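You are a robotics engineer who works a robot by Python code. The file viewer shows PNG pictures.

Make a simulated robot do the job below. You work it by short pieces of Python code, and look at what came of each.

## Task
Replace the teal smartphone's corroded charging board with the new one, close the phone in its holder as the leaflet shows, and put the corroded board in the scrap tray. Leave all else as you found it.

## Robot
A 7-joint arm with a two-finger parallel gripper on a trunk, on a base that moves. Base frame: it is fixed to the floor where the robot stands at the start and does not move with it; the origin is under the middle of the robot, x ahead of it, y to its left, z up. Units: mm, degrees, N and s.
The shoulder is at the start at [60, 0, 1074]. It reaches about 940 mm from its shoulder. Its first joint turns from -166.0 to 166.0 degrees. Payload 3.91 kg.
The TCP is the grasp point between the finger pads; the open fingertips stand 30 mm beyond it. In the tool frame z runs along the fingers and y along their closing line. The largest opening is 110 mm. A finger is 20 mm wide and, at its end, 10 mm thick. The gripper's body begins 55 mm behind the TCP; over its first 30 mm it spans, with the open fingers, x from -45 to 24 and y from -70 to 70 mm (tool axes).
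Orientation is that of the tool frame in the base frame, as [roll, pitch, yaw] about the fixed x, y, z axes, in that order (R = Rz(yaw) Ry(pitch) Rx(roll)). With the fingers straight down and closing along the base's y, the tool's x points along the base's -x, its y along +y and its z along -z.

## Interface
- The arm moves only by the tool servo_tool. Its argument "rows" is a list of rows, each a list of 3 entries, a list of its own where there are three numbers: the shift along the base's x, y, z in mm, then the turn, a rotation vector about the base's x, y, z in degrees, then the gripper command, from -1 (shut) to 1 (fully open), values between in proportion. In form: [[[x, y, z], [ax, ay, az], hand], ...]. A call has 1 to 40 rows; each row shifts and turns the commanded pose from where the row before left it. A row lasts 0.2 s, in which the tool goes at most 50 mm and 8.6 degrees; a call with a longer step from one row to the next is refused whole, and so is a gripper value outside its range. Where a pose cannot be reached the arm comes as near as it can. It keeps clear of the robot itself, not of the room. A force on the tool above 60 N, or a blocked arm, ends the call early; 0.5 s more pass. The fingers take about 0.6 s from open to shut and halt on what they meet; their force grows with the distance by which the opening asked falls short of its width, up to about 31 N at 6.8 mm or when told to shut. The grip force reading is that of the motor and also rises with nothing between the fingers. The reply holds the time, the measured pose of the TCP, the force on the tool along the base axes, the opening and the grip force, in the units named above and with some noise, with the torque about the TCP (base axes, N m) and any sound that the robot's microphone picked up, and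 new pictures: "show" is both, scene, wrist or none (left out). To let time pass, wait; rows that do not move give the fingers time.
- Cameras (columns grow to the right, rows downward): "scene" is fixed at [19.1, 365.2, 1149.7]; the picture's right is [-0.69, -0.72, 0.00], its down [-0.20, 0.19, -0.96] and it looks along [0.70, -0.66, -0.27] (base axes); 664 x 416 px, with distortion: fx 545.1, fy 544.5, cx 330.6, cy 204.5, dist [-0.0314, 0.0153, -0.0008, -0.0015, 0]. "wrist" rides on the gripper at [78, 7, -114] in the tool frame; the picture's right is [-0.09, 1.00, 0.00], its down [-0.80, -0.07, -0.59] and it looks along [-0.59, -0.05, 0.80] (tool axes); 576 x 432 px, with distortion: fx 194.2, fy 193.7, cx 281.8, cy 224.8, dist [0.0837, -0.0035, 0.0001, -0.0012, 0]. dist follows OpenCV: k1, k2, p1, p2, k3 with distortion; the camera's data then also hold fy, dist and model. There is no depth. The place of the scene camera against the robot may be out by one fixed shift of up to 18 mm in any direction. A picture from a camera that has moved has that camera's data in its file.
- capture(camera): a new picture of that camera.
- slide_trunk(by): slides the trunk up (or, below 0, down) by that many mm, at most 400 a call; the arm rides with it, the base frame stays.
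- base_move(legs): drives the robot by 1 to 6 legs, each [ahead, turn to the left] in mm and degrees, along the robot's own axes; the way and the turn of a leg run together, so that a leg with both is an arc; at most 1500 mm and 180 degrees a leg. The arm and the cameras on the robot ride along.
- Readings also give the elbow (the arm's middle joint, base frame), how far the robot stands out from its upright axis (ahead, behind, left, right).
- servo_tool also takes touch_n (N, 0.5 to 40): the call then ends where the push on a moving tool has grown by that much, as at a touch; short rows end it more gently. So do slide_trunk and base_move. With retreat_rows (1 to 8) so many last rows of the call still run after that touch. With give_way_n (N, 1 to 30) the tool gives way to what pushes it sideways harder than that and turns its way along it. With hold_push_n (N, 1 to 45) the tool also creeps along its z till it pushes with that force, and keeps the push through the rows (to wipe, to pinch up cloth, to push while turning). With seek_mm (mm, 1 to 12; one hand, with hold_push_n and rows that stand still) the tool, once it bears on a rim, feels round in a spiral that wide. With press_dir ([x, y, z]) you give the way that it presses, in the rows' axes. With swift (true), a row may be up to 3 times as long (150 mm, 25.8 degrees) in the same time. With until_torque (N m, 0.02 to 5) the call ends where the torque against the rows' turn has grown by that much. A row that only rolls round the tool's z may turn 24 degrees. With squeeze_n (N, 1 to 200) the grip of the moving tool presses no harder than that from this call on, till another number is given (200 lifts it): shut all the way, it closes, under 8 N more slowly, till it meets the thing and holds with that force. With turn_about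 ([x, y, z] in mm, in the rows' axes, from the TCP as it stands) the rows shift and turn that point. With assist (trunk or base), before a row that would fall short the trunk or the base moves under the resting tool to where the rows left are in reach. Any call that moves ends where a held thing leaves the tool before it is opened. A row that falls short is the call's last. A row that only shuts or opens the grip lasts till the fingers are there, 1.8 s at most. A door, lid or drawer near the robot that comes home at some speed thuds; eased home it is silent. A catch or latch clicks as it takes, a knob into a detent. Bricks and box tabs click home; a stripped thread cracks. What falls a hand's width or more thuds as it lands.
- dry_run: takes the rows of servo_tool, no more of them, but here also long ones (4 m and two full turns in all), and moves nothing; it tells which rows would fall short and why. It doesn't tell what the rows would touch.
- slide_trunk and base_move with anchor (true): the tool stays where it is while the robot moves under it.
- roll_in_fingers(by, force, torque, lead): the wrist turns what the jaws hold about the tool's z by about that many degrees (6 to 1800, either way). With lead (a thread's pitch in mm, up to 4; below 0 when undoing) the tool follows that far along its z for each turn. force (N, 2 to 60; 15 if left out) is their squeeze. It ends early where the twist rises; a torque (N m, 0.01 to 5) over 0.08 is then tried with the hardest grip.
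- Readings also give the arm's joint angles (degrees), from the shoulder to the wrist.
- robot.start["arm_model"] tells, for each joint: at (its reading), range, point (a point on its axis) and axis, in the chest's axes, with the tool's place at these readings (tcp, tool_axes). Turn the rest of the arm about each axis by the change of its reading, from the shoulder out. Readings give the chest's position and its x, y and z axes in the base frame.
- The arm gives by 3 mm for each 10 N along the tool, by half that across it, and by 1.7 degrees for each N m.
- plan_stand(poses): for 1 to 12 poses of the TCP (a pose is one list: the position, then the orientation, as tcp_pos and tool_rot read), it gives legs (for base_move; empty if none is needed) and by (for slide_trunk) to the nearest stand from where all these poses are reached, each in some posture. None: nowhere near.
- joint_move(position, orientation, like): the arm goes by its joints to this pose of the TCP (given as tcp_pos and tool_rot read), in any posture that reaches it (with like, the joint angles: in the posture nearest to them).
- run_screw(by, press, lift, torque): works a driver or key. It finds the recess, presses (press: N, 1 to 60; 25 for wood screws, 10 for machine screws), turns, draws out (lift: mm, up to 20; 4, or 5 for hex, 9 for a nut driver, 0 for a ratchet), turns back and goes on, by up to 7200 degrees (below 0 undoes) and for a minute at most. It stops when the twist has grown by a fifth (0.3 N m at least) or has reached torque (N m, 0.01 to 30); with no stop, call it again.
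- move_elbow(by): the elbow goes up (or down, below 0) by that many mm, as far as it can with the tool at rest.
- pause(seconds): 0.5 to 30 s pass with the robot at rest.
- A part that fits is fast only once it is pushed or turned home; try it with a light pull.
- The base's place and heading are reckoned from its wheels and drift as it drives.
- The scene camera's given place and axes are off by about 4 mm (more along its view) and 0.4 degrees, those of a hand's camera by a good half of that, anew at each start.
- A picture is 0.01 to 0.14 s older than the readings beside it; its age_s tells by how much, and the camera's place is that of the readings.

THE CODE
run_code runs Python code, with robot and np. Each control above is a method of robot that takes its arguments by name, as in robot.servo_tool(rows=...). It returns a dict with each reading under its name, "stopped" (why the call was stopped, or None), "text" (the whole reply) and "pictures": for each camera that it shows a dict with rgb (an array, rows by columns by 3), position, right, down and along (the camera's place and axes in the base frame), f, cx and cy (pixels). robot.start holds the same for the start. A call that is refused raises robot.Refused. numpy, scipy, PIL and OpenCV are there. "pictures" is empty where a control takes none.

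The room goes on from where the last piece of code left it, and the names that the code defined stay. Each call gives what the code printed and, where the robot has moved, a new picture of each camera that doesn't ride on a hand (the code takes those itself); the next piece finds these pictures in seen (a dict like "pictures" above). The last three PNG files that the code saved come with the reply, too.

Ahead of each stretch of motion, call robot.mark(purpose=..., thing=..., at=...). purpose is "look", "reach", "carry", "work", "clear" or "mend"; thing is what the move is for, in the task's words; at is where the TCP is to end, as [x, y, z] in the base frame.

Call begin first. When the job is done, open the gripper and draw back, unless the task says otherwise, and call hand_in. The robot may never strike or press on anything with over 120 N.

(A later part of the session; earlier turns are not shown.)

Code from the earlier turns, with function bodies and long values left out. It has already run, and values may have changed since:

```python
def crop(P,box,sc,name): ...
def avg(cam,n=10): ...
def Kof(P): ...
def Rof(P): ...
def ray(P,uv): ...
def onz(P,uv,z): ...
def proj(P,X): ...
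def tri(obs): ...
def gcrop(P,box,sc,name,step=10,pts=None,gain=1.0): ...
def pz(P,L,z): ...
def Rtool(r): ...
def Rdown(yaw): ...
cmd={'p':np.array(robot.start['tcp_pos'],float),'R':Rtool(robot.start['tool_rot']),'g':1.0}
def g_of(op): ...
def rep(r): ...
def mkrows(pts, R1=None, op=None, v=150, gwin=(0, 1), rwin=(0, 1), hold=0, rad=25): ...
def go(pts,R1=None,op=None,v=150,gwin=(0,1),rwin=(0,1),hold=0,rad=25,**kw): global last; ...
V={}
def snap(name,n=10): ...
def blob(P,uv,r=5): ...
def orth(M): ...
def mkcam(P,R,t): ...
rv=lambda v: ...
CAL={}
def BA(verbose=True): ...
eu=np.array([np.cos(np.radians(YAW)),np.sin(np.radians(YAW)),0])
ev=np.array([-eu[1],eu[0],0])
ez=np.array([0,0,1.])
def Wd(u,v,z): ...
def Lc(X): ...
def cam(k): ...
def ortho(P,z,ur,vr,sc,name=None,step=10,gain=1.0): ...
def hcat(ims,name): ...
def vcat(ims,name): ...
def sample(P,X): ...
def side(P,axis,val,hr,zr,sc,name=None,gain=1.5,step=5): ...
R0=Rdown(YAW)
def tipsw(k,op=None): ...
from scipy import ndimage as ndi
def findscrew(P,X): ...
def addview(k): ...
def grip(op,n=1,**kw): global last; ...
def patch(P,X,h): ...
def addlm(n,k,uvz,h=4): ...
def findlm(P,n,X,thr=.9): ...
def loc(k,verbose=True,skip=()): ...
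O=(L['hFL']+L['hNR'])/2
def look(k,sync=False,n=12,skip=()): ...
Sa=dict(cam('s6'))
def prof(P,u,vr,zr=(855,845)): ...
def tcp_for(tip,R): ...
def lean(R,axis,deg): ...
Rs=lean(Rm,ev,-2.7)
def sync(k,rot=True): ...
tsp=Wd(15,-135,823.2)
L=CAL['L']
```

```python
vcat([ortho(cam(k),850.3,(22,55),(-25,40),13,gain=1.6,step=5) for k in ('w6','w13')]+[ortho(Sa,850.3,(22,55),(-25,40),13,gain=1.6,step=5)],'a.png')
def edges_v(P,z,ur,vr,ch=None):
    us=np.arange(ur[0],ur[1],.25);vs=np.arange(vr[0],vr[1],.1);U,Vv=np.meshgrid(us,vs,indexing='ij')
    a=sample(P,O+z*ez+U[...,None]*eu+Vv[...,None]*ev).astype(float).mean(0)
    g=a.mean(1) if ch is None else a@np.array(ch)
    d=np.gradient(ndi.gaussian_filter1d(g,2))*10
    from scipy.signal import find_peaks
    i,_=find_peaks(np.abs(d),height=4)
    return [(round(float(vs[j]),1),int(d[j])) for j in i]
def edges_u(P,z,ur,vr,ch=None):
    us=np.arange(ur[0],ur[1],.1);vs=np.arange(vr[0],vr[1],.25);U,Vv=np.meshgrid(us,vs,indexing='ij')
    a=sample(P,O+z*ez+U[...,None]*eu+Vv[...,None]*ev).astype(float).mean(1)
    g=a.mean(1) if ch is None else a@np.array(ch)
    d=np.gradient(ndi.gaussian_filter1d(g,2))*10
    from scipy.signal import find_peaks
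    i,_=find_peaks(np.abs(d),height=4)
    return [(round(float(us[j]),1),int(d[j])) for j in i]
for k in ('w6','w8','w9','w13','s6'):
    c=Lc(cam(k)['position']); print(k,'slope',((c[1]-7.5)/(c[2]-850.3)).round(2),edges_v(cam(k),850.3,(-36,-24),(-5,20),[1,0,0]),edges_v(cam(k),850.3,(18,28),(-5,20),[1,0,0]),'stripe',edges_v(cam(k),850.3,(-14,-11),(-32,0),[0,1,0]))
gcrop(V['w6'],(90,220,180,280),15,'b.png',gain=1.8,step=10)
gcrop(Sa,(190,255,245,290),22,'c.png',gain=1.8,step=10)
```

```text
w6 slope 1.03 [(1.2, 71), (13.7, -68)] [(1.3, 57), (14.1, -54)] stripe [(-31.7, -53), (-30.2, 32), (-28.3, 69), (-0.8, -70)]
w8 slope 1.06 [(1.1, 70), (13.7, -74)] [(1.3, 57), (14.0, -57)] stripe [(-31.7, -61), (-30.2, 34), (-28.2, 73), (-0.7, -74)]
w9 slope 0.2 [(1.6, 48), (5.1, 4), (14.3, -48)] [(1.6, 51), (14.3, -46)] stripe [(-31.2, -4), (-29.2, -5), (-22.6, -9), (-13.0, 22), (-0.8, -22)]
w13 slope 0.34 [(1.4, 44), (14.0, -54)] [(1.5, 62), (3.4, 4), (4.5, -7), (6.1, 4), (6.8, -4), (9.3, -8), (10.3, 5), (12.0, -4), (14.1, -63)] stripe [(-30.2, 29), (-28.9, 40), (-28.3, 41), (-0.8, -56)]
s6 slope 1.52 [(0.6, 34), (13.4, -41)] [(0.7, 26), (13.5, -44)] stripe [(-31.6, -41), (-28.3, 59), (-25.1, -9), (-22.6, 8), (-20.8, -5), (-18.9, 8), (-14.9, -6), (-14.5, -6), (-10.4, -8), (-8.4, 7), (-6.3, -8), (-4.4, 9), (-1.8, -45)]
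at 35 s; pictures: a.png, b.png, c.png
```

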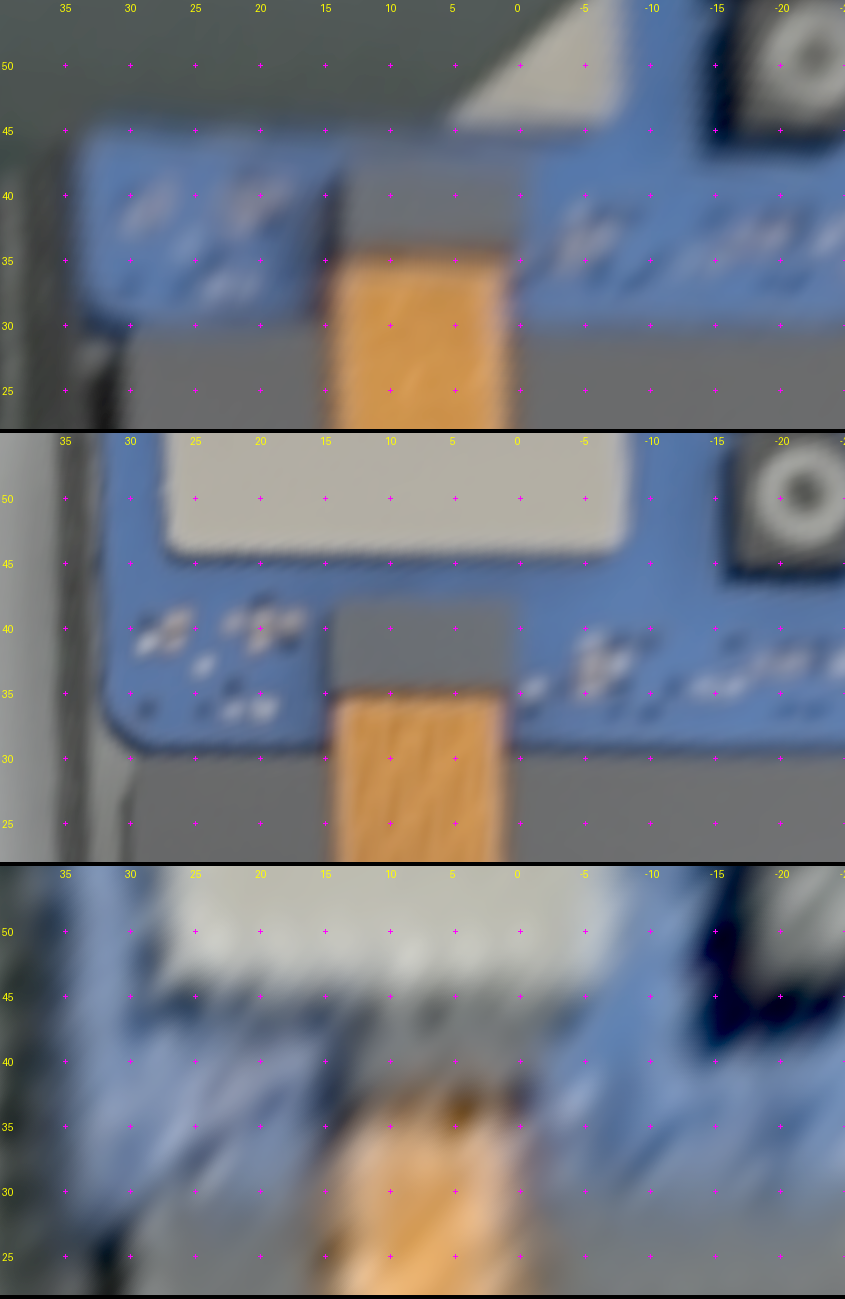

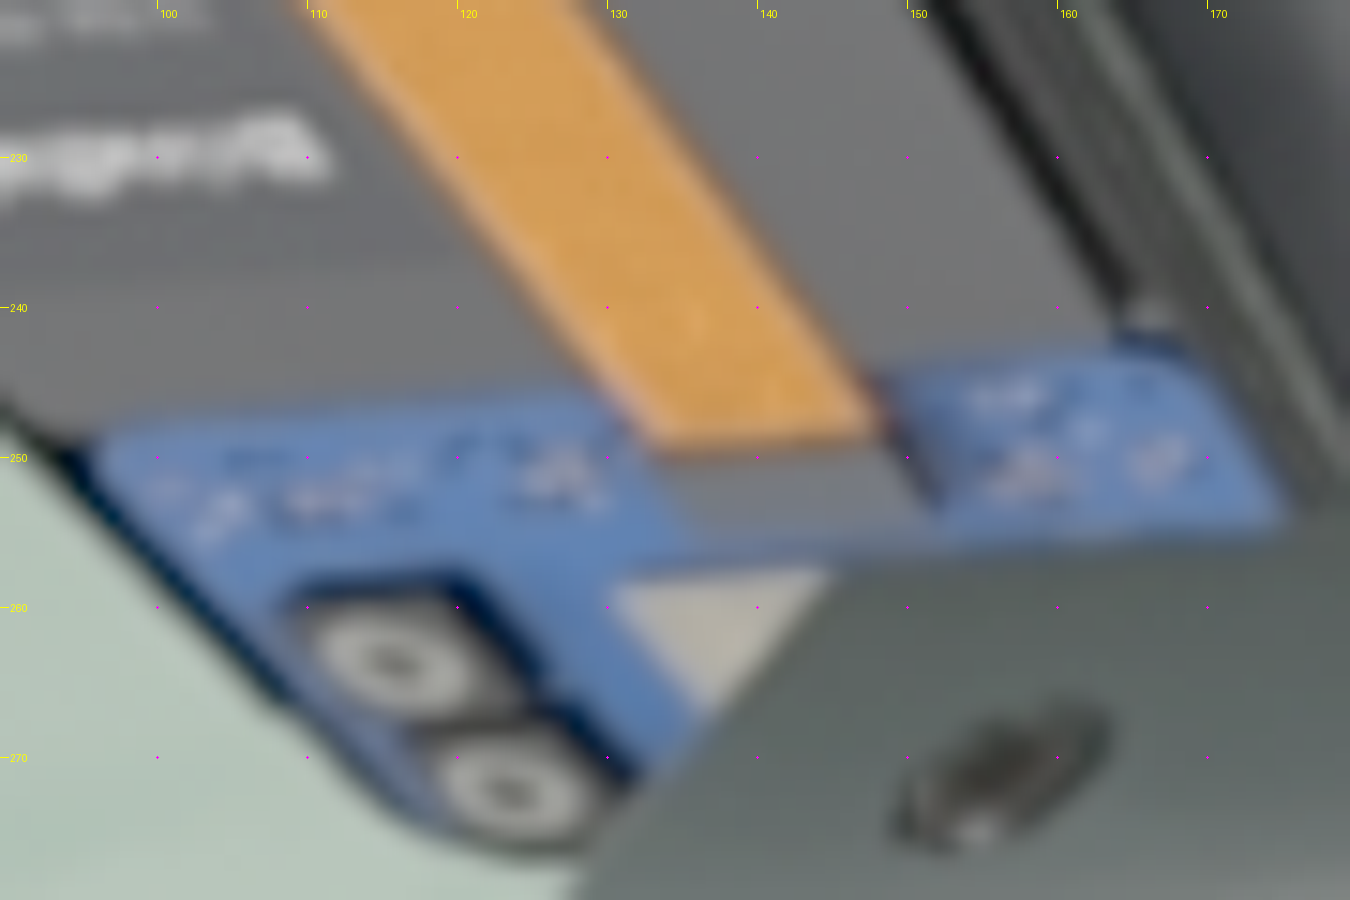

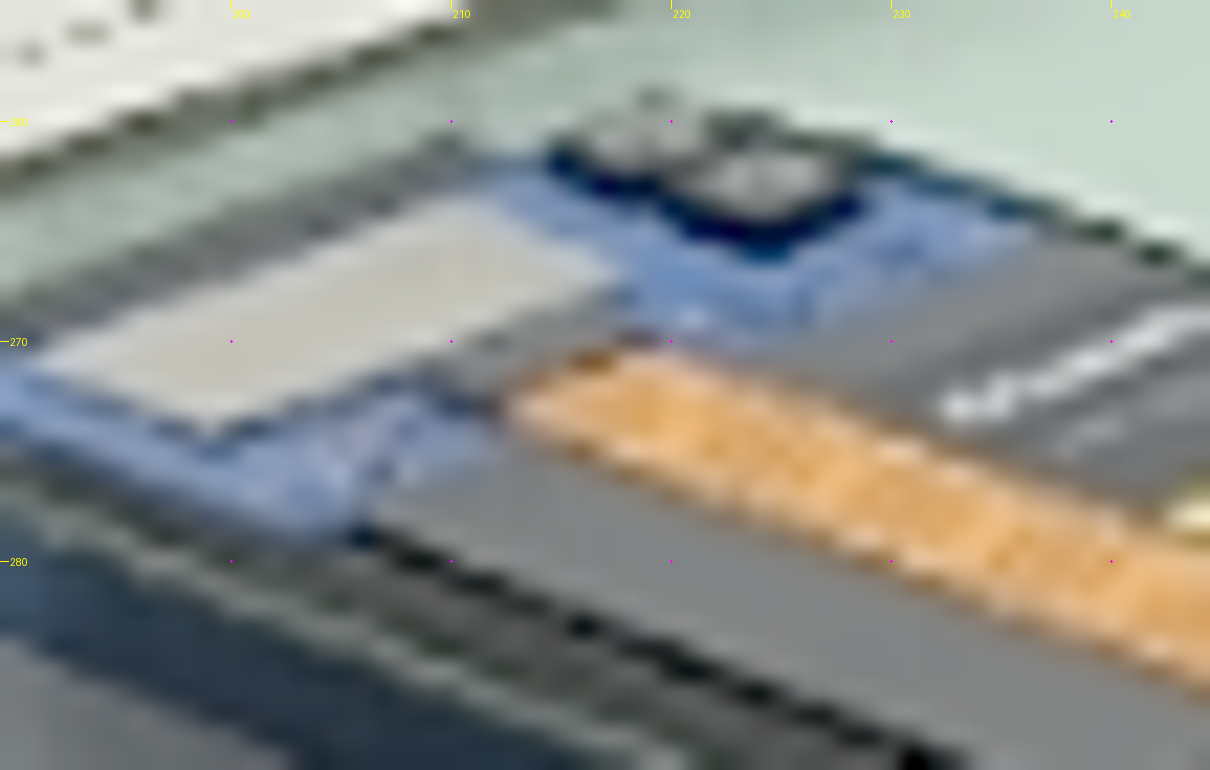

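```python
robot.mark(purpose='clear',thing="speaker over the charging board",at=(cmd['p']+25*ez).tolist())
grip(26,1)
look(22)
Rf=lean(R0,ev,-2.7)
tfl=Wd(41,7.7,850.0)
robot.mark(purpose='reach',thing="flex cable of the charging board",at=tcp_for(tfl,Rf).tolist())
go([cmd['p']+42*ez,tcp_for(tfl+16*ez,Rf),tcp_for(tfl+6*ez,Rf)],Rf,op=20,v=80,hold=1,rwin=(.08,.92),gwin=(.3,1),rad=25)
look(23)
gcrop(V['w23'],(0,0,576,300),2.4,'a.png',step=50,gain=1.3)
ortho(cam('w23'),850.3,(-80,70),(-40,40),8,'b.png',gain=1.6,step=5)
hcat([side(cam(k),'u',10.5,(-150,-95),(815,830),12,gain=1.4,step=2) for k in ('s21','s23')],'c.png')
```

```text
t 35.8 tcp [638.6, -156.4, 851.0] rot [177.1, 0.1, 97.5] F [-0.3, -0.7, 0.3] T [0.0, 0.02, -0.02] open 26.0 gf 0.1 stopped None
   | mean force: [0.06, -0.2, 0.13]
   | joints allow a turn about the tool's z of: [140.0, -280.0]
w22 ['hNR', 'nFL', 'nNL'] 
  tcp [  12.77 -135.39  851.33] tip [  14.39 -135.36  821.38] cmd [  12.7  -135.47  851.31] read [  12.37 -135.91  851.  ] drot [ 0.11 -0.37 -0.14] cost 5.9
t 40.1 tcp [647.1, -12.3, 885.6] rot [179.6, 2.8, -172.7] F [-0.6, -0.7, 0.4] T [0.03, -0.03, -0.01] open 20.0 gf 0.1 stopped None
   | joints allow a turn about the tool's z of: [220.0, -200.0]
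   aim [646.92 -10.47 885.97] err [ 0.18 -1.83 -0.37] rerr [ 0.41 -0.05 -0.15]
w23 ['nFL', 'pT', 'pY1', 'pY2', 'rFR'] 
  tcp [ 41.11   6.6  886.1 ] tip [ 42.56   6.84 856.14] cmd [ 39.59   7.7  885.97] read [ 39.53   5.86 885.6 ] drot [ 0.47 -0.02 -0.07] cost 5.2
at 40 s; pictures: scene, a.png, b.png, c.png
```

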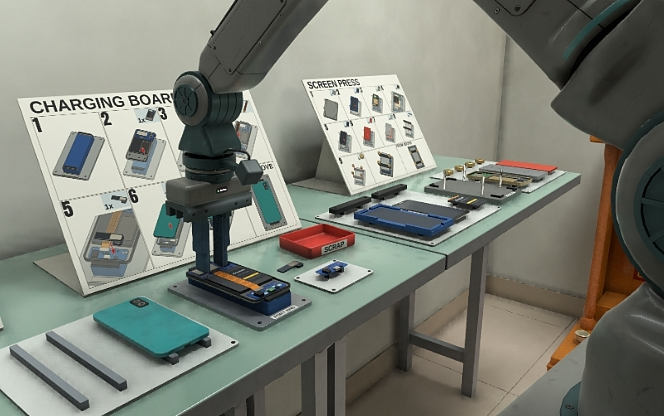

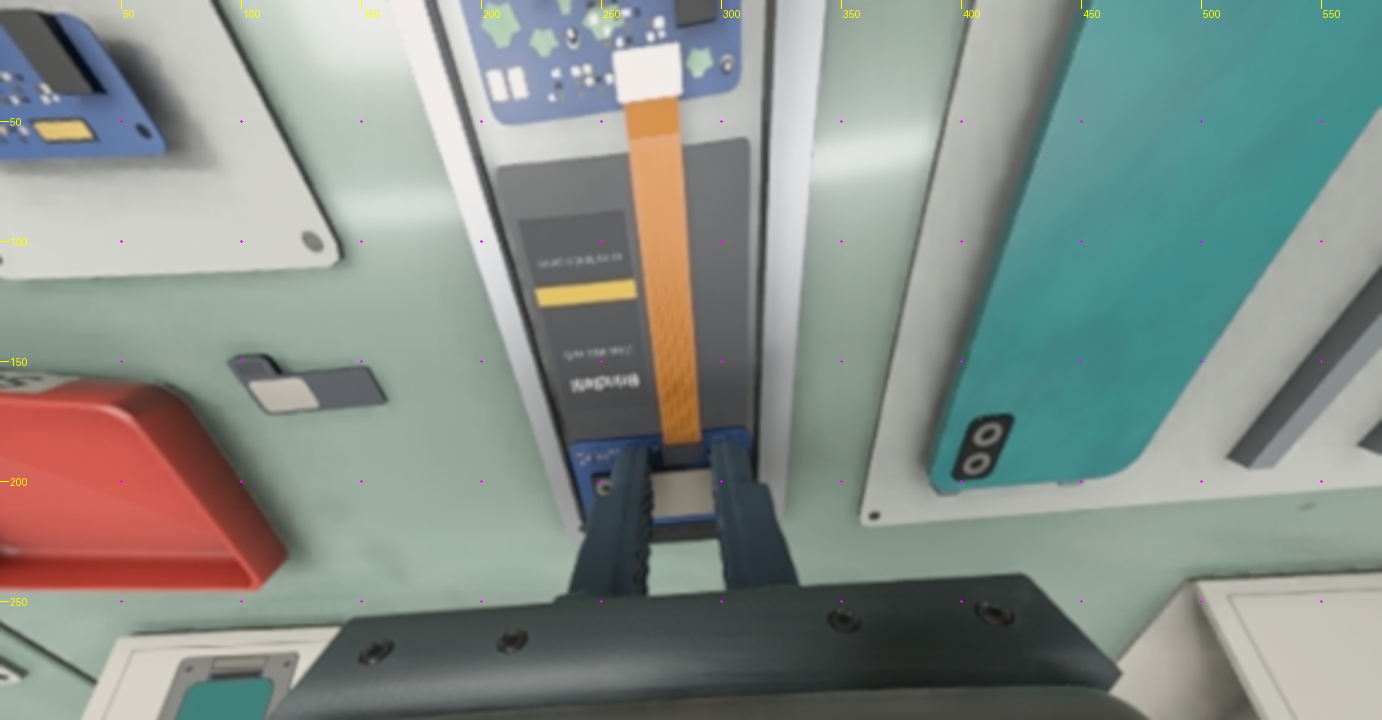

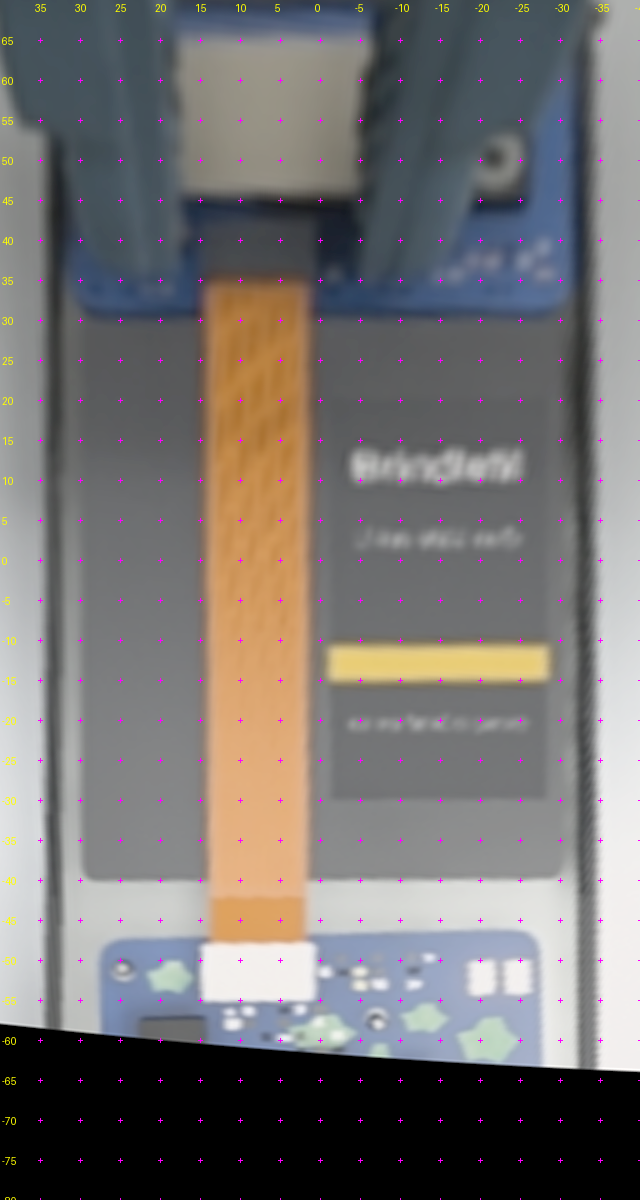

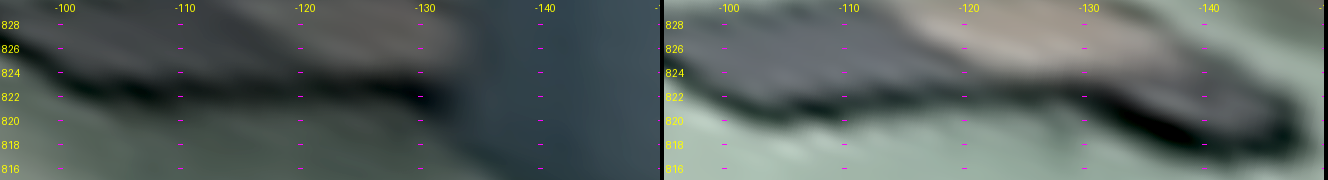

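```python
sync(23)
go([tcp_for(tfl+3*ez,Rf),tcp_for(tfl-0.8*ez,Rf)],Rf,v=6,hold=3,rad=1)
look(24)
ortho(cam('w24'),850.8,(15,60),(-25,40),14,'b.png',gain=1.9,step=5)
gcrop(V['s24'],(190,250,245,290),20,'c.png',gain=1.8,step=10)
```

```text
t 42.1 tcp [645.8, -8.9, 880.5] rot [180.0, 2.5, -172.6] F [0.8, 1.4, 2.5] T [0.02, -0.02, 0.02] open 20.0 gf 0.0 stopped None
   | mean force: [0.59, 0.7, 2.8]
   | joints allow a turn about the tool's z of: [220.0, -200.0]
   aim [646.92 -10.47 879.17] err [-1.12  1.57  1.33] rerr [-0.03  0.2  -0.07]
w24 ['nFL', 'pT', 'pY1', 'pY2', 'rFR'] 
  tcp [ 39.34   9.59 880.32] tip [ 40.68   9.67 850.35] cmd [ 39.59   7.7  879.17] read [ 38.68   9.4  880.5 ] drot [0.12 0.16 0.04] cost 3.1
at 42 s; pictures: scene, b.png, c.png
```

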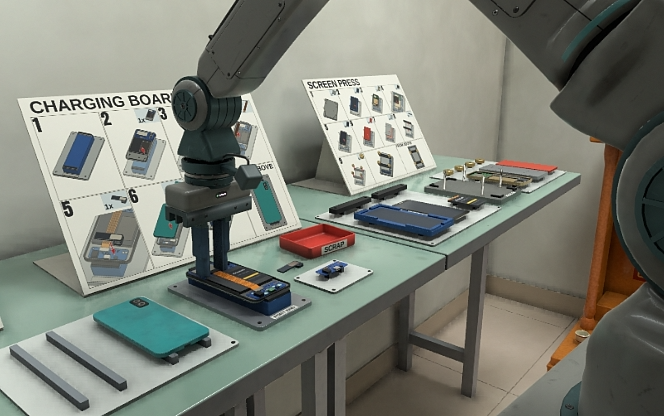

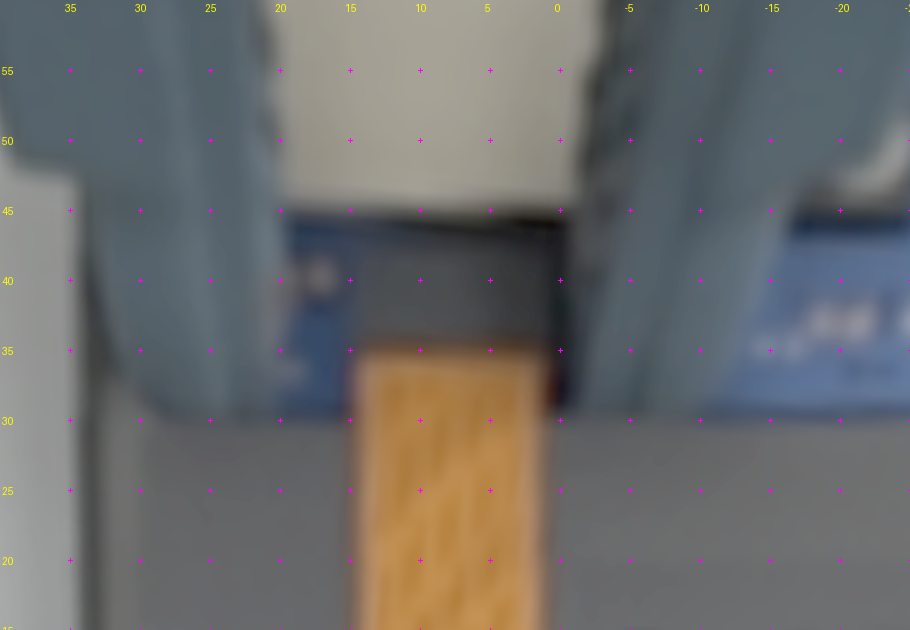

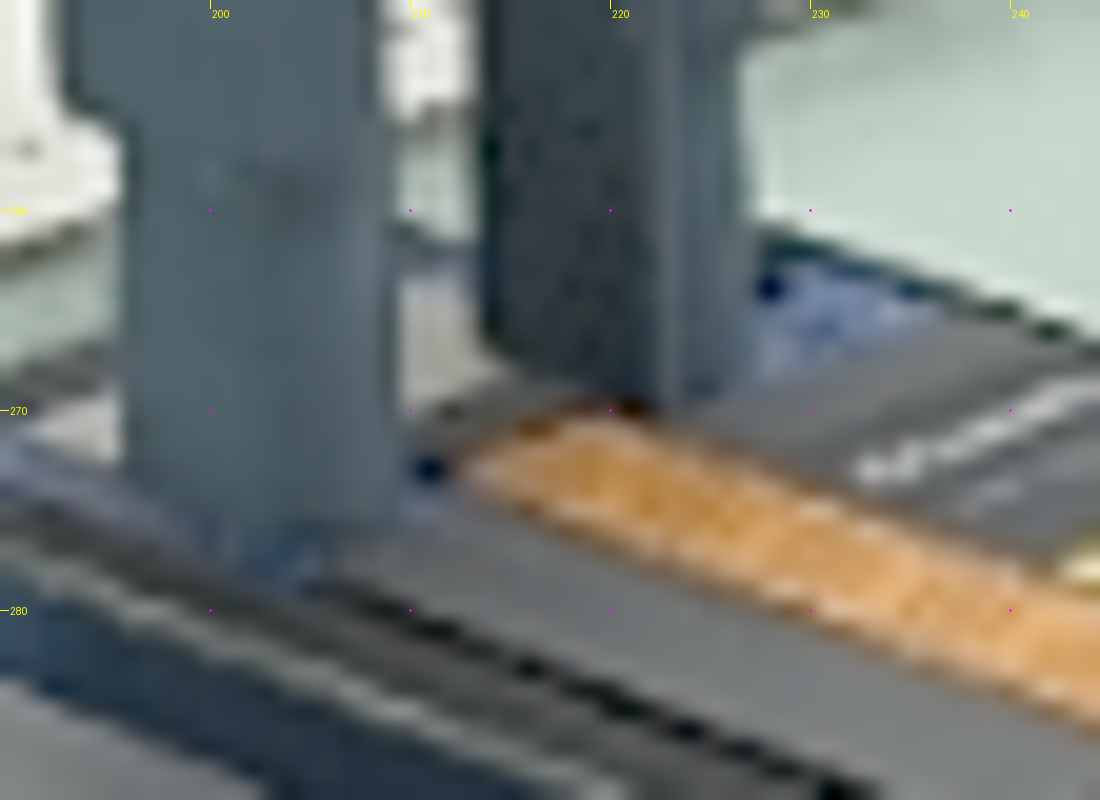

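```python
robot.mark(purpose='work',thing="flex cable of the charging board",at=(cmd['p']+12*ez).tolist())
cmd['p']=cmd['p']+1.5*ev
rows=[[(-0.75*ev).tolist(),[0,0,0],cmd['g']],[(-0.75*ev).tolist(),[0,0,0],cmd['g']],[[0,0,0],[0,0,0],cmd['g']]]+[[[0,0,0],[0,0,0],-1]]*3
last=robot.servo_tool(rows=rows); rep(last); cmd['p']=cmd['p']-1.5*ev; cmd['g']=-1
look(25)
ortho(cam('w25'),850.8,(15,60),(-25,40),14,'b.png',gain=1.9,step=5)
```

```text
t 43.6 tcp [646.2, -10.3, 879.7] rot [179.9, 2.5, -172.6] F [0.5, 0.7, 3.8] T [0.03, 0.02, 0.0] open 13.3 gf 30.9 stopped None
   | mean force: [-1.02, 0.98, 3.06]
   | joints allow a turn about the tool's z of: [220.0, -200.0]
w25 ['nFL', 'pT', 'pY1', 'pY2', 'rFR'] 
  tcp [ 39.6    7.86 880.38] tip [ 40.94   7.96 850.41] cmd [ 39.59   7.7  879.17] read [ 38.9    7.96 879.7 ] drot [ 0.18  0.17 -0.02] cost 2.3
at 44 s; pictures: scene, b.png
```

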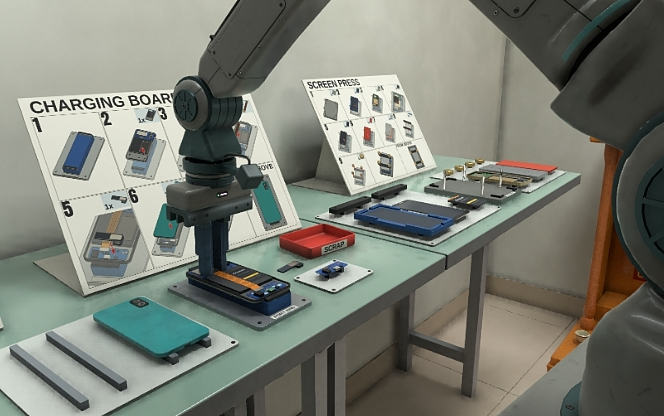

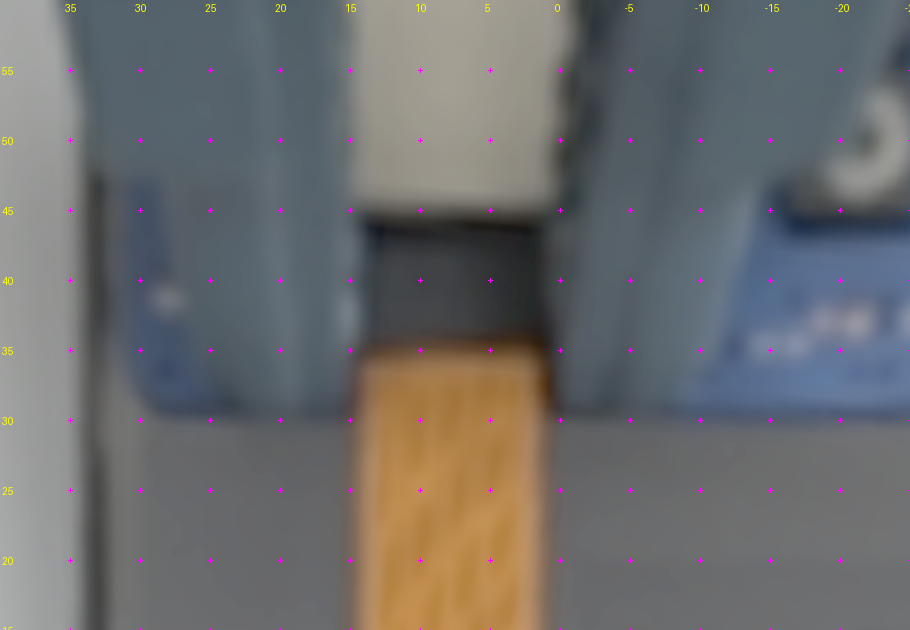

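```python
go(cmd['p']+5*ez,v=7,hold=2)
look(26)
hcat([ortho(cam(k),850.3,(-65,60),(-35,35),8,gain=1.6,step=5) for k in ('w25','w26')],'b.png')
vcat([side(cam(k),'v',14.2,(-70,60),(842,866),10,gain=1.4,step=2) for k in ('s25','s26')],'c.png')
```

```text
t 44.9 tcp [646.3, -11.6, 883.6] rot [180.0, 2.5, -172.6] F [0.1, -1.3, 0.3] T [-0.01, 0.0, 0.02] open 13.3 gf 31.1 stopped None
   | mean force: [0.28, -0.04, -0.29]
   | joints allow a turn about the tool's z of: [220.0, -200.0]
   | heard: pop
   aim [646.92 -10.47 884.17] err [-0.62 -1.13 -0.57] rerr [-0.03  0.2  -0.07]
w26 ['nFL', 'pT', 'pY2', 'rFR'] 
  tcp [ 39.1    6.92 884.66] tip [ 40.38   7.05 854.69] cmd [ 39.59   7.7  884.17] read [ 38.83   6.66 883.6 ] drot [0.2  0.28 0.01] cost 3.6
at 45 s; pictures: scene, b.png, c.png
```

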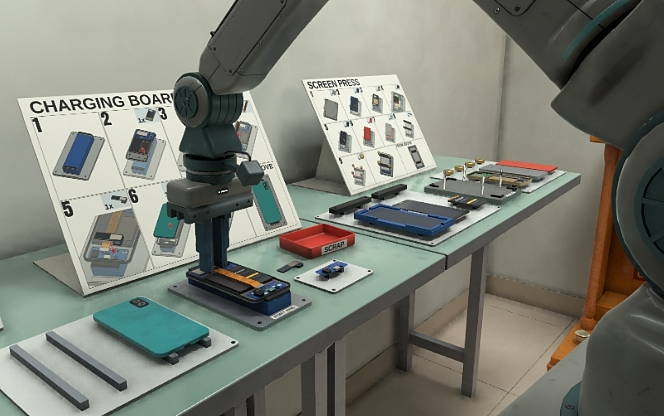

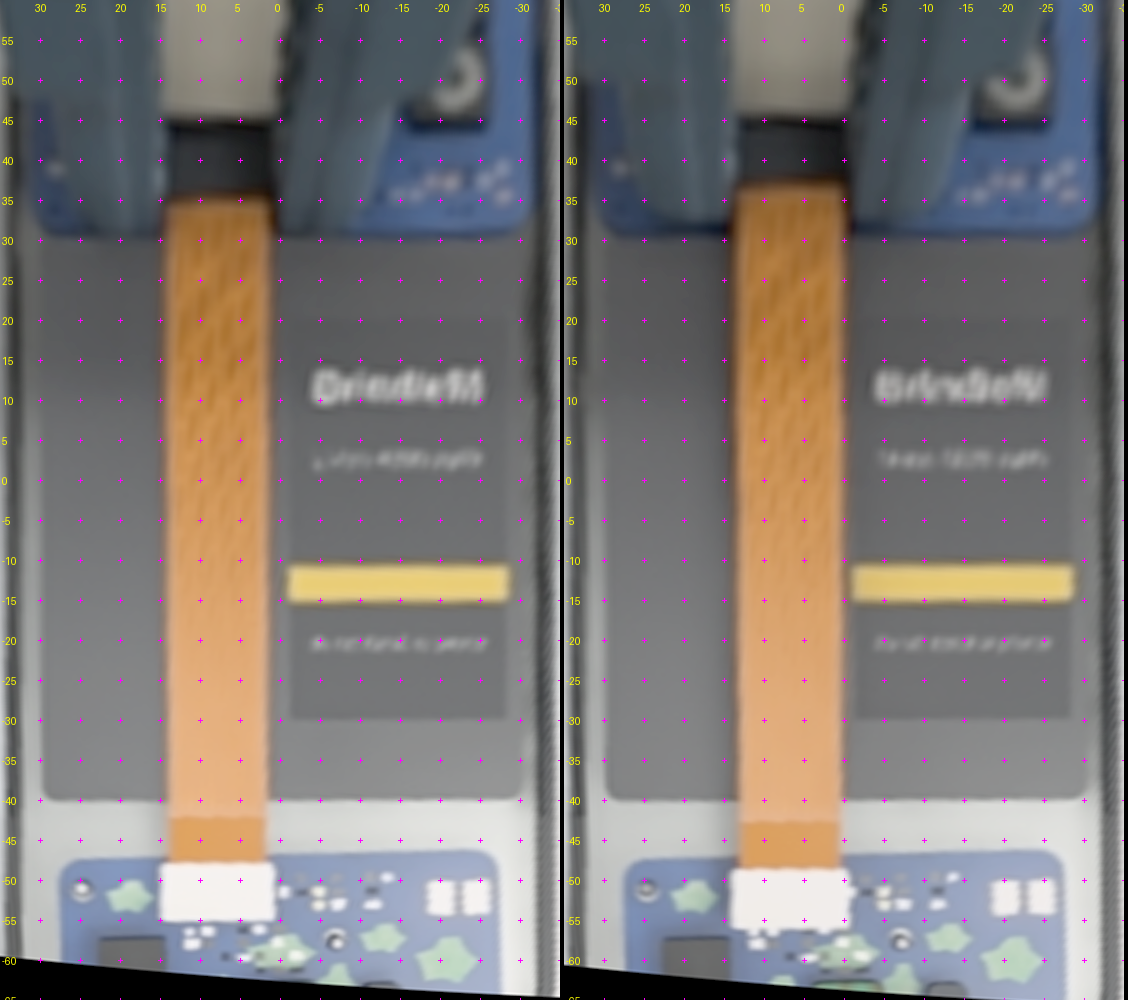

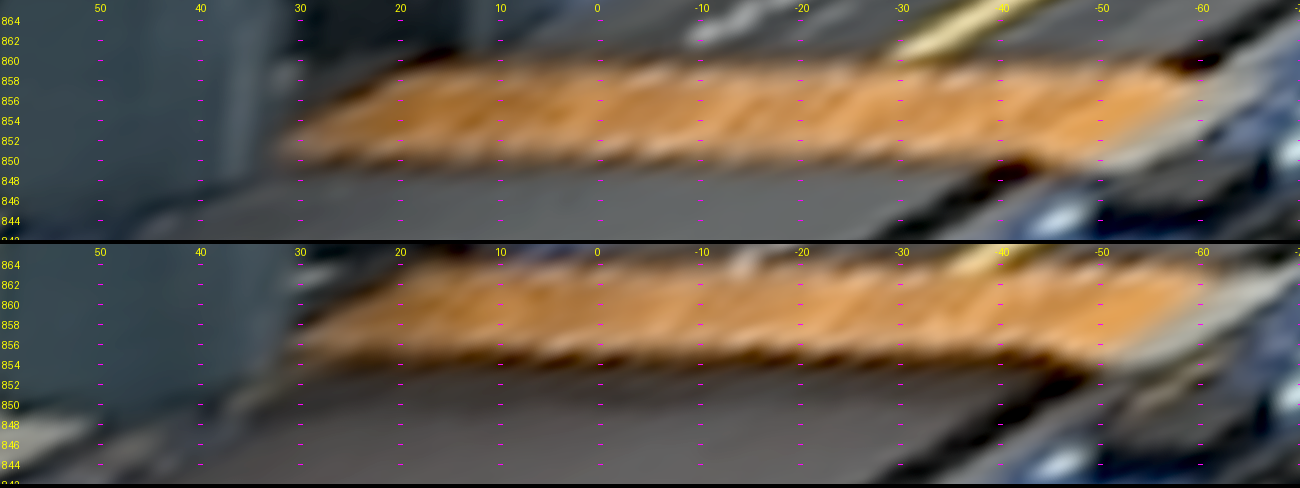

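```python
Rf2=lean(R0,ev,-2.1)
tfr=Wd(45,-73,820.7)
robot.mark(purpose='carry',thing="flex cable of the charging board",at=tcp_for(tfr,Rf2).tolist())
go([tcp_for(Wd(41,5,868),Rf),tcp_for(Wd(45,-73,865),Rf2),tcp_for(tfr+4*ez,Rf2)],Rf2,v=70,rad=18)
go(tcp_for(tfr-1.0*ez,Rf2),v=6,hold=2,touch_n=2)
look(27)
gcrop(V['w27'],(0,0,576,300),2.4,'a.png',step=50,gain=1.3,pts=proj(cam('w27'),list(CAL['L'].values())))
ortho(cam('w27'),847.7,(-80,70),(-40,40),8,'b.png',gain=1.4,step=5)
gcrop(V['s27'],(190,240,310,310),11,'c.png',gain=1.6,step=10)
```

```text
t 47.1 tcp [661.1, -90.4, 854.2] rot [-179.8, 2.0, -172.5] F [0.3, 0.2, -0.4] T [-0.04, 0.0, 0.01] open 13.3 gf 31.0 stopped None
   | joints allow a turn about the tool's z of: [220.0, -190.0]
   aim [661.69 -89.93 854.68] err [-0.59 -0.47 -0.48] rerr [-0.21  0.07  0.02]
t 48.6 tcp [659.1, -89.8, 849.9] rot [-179.9, 2.1, -172.5] F [0.8, -0.4, 1.2] T [0.01, 0.02, 0.0] open 13.3 gf 30.8 stopped stopped in row 5: the force on the tool changed by as much as was asked; the commanded pose now lies on the row's line, as far along as the tool got
   | joints allow a turn about the tool's z of: [220.0, -190.0]
   | stopped in row 5: the force on the tool changed by as much as was asked; the commanded pose now lies on the row's line, as far along as the tool got
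   aim [661.69 -89.93 849.68] err [-2.59  0.13  0.22] rerr [-0.1  -0.01  0.03]
w27 ['nFL', 'nFR', 'pL1', 'pL2', 'pS1', 'pS2', 'pS3', 'pT', 'pY1', 'pY2', 'rFR'] 
  tcp [ 42.71 -73.48 850.18] tip [ 43.69 -73.42 820.19] cmd [ 41.35 -72.54 849.9 ] read [ 41.35 -72.54 849.9 ] drot [0.07 0.25 0.03] cost 19.8
at 49 s; pictures: scene, a.png, b.png, c.png
```

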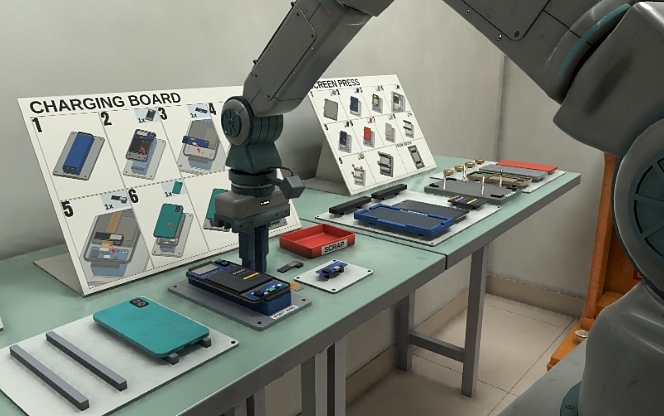

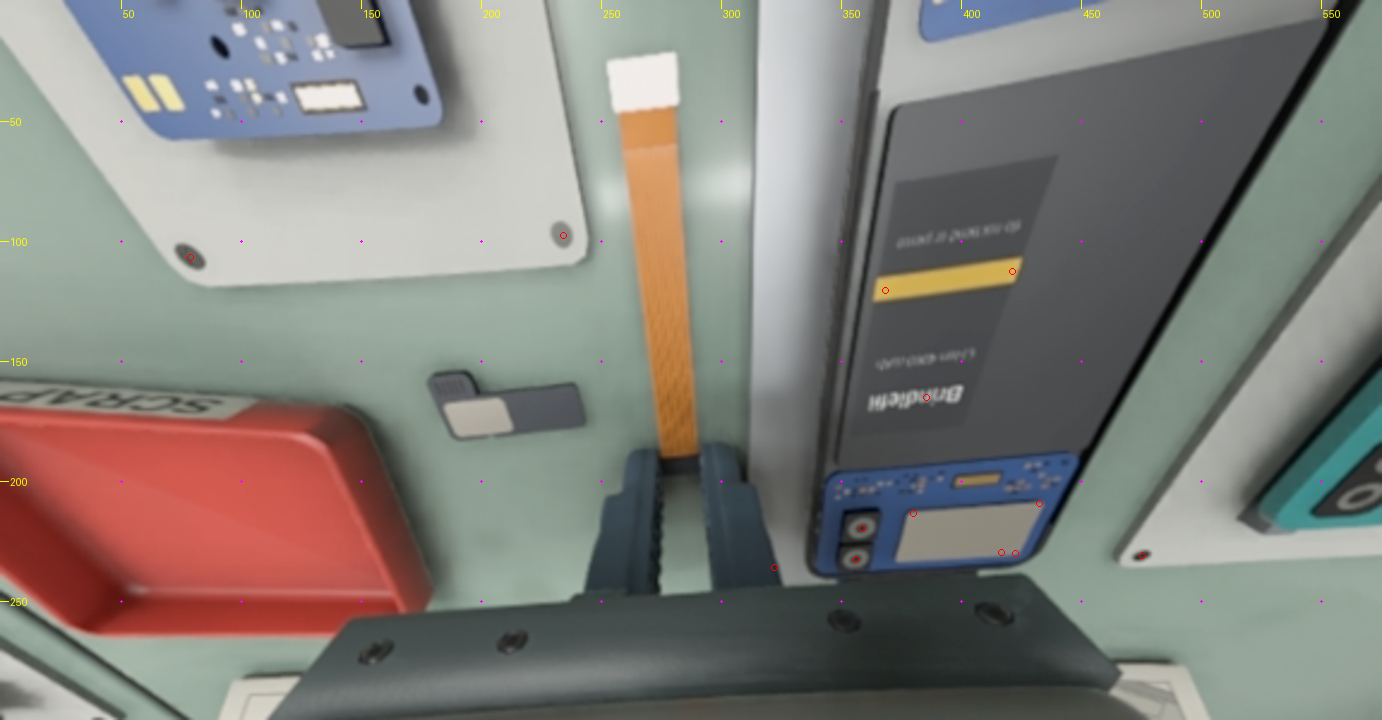

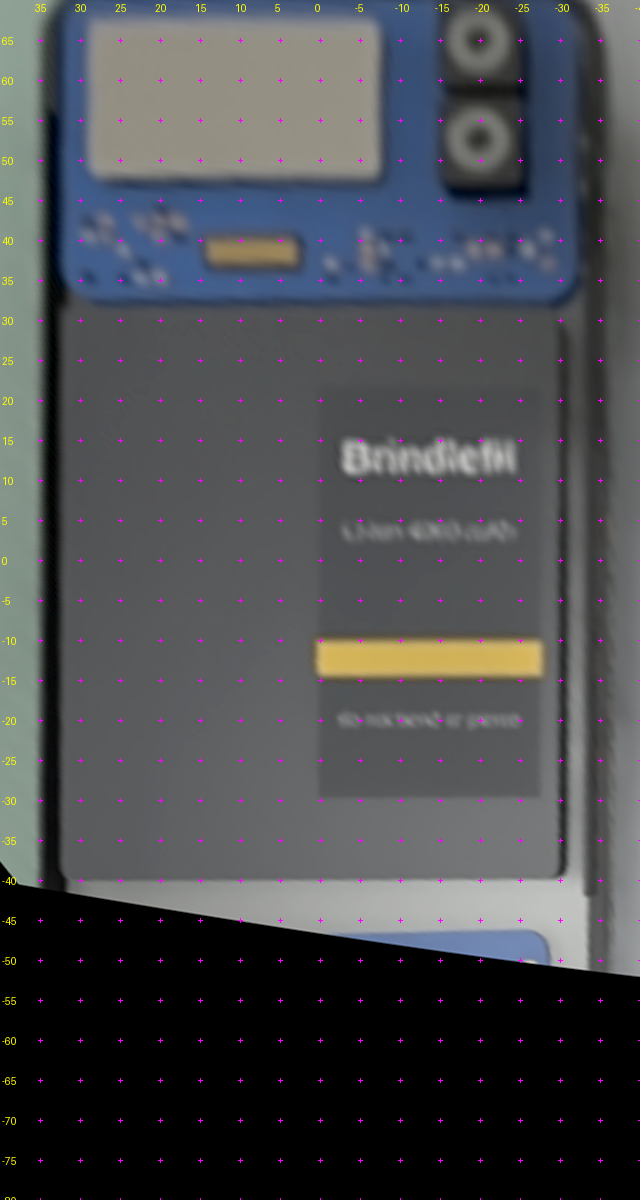

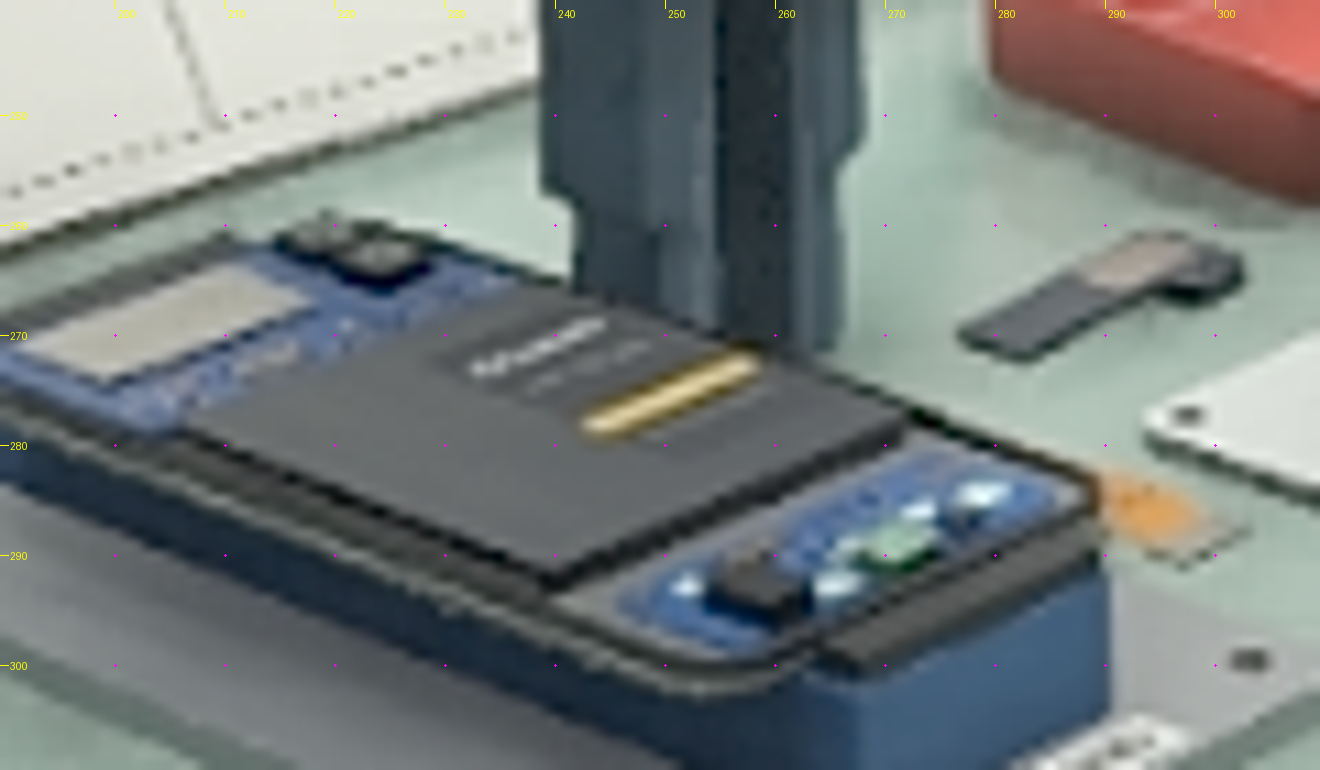

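```python
cmd['p']=tcp_for(Wd(44.3,-73.2,820.0),Rf2)
robot.mark(purpose='clear',thing="flex cable of the charging board",at=(cmd['p']+40*ez).tolist())
grip(20,1)
look(28)
tb=Wd(-70.5,9.25,849.7)
robot.mark(purpose='reach',thing="corroded charging board",at=tcp_for(tb,R0).tolist())
go([cmd['p']+48*ez,tcp_for(tb+16*ez,R0),tcp_for(tb+6*ez,R0)],R0,op=34,v=85,hold=2,rwin=(.1,.9),gwin=(.3,1),rad=20)
look(29)
gcrop(V['w29'],(0,0,576,300),2.4,'a.png',step=50,gain=1.3)
ortho(cam('w29'),847.7,(-85,-35),(-42,42),14,'b.png',gain=1.6,step=5)
gcrop(V['s29'],(230,255,310,310),16,'c.png',gain=1.8,step=5)
```

```text
t 49.2 tcp [659.1, -89.7, 849.8] rot [-179.9, 2.1, -172.5] F [0.0, 0.1, 0.0] T [-0.01, -0.01, -0.02] open 20.3 gf 0.1 stopped None
   | mean force: [0.21, 0.15, -0.03]
   | joints allow a turn about the tool's z of: [220.0, -190.0]
w28 ['nFL', 'nFR', 'pL1', 'pL2', 'pS1', 'pS2', 'pS3', 'pT', 'pY1', 'pY2', 'rFR'] 
  tcp [ 42.77 -73.4  850.01] tip [ 43.73 -73.34 820.02] cmd [ 43.2  -73.2  849.98] read [ 41.37 -72.44 849.8 ] drot [0.09 0.28 0.03] cost 18.5
t 52.2 tcp [537.5, -24.2, 886.4] rot [-179.9, 0.3, -172.6] F [0.2, -0.4, -0.4] T [-0.01, -0.02, -0.01] open 34.4 gf 0.1 stopped None
   | mean force: [0.3, -0.17, -0.01]
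   | joints allow a turn about the tool's z of: [230.0, -210.0]
   aim [537.56 -23.25 885.7 ] err [-0.06 -0.95  0.7 ] rerr [-0.06 -0.31 -0.07]
w29 ['hNL', 'hNR', 'nFL', 'nFR', 'nNL', 'nNR', 'pY1', 'rFL', 'rNR'] 
  tcp [-71.31   9.03 886.64] tip [-71.18   9.01 856.64] cmd [-70.5    9.25 885.7 ] read [-70.69   8.31 886.4 ] drot [-0.01 -0.25 -0.05] cost 3.0
at 52 s; pictures: scene, a.png, b.png, c.png
```

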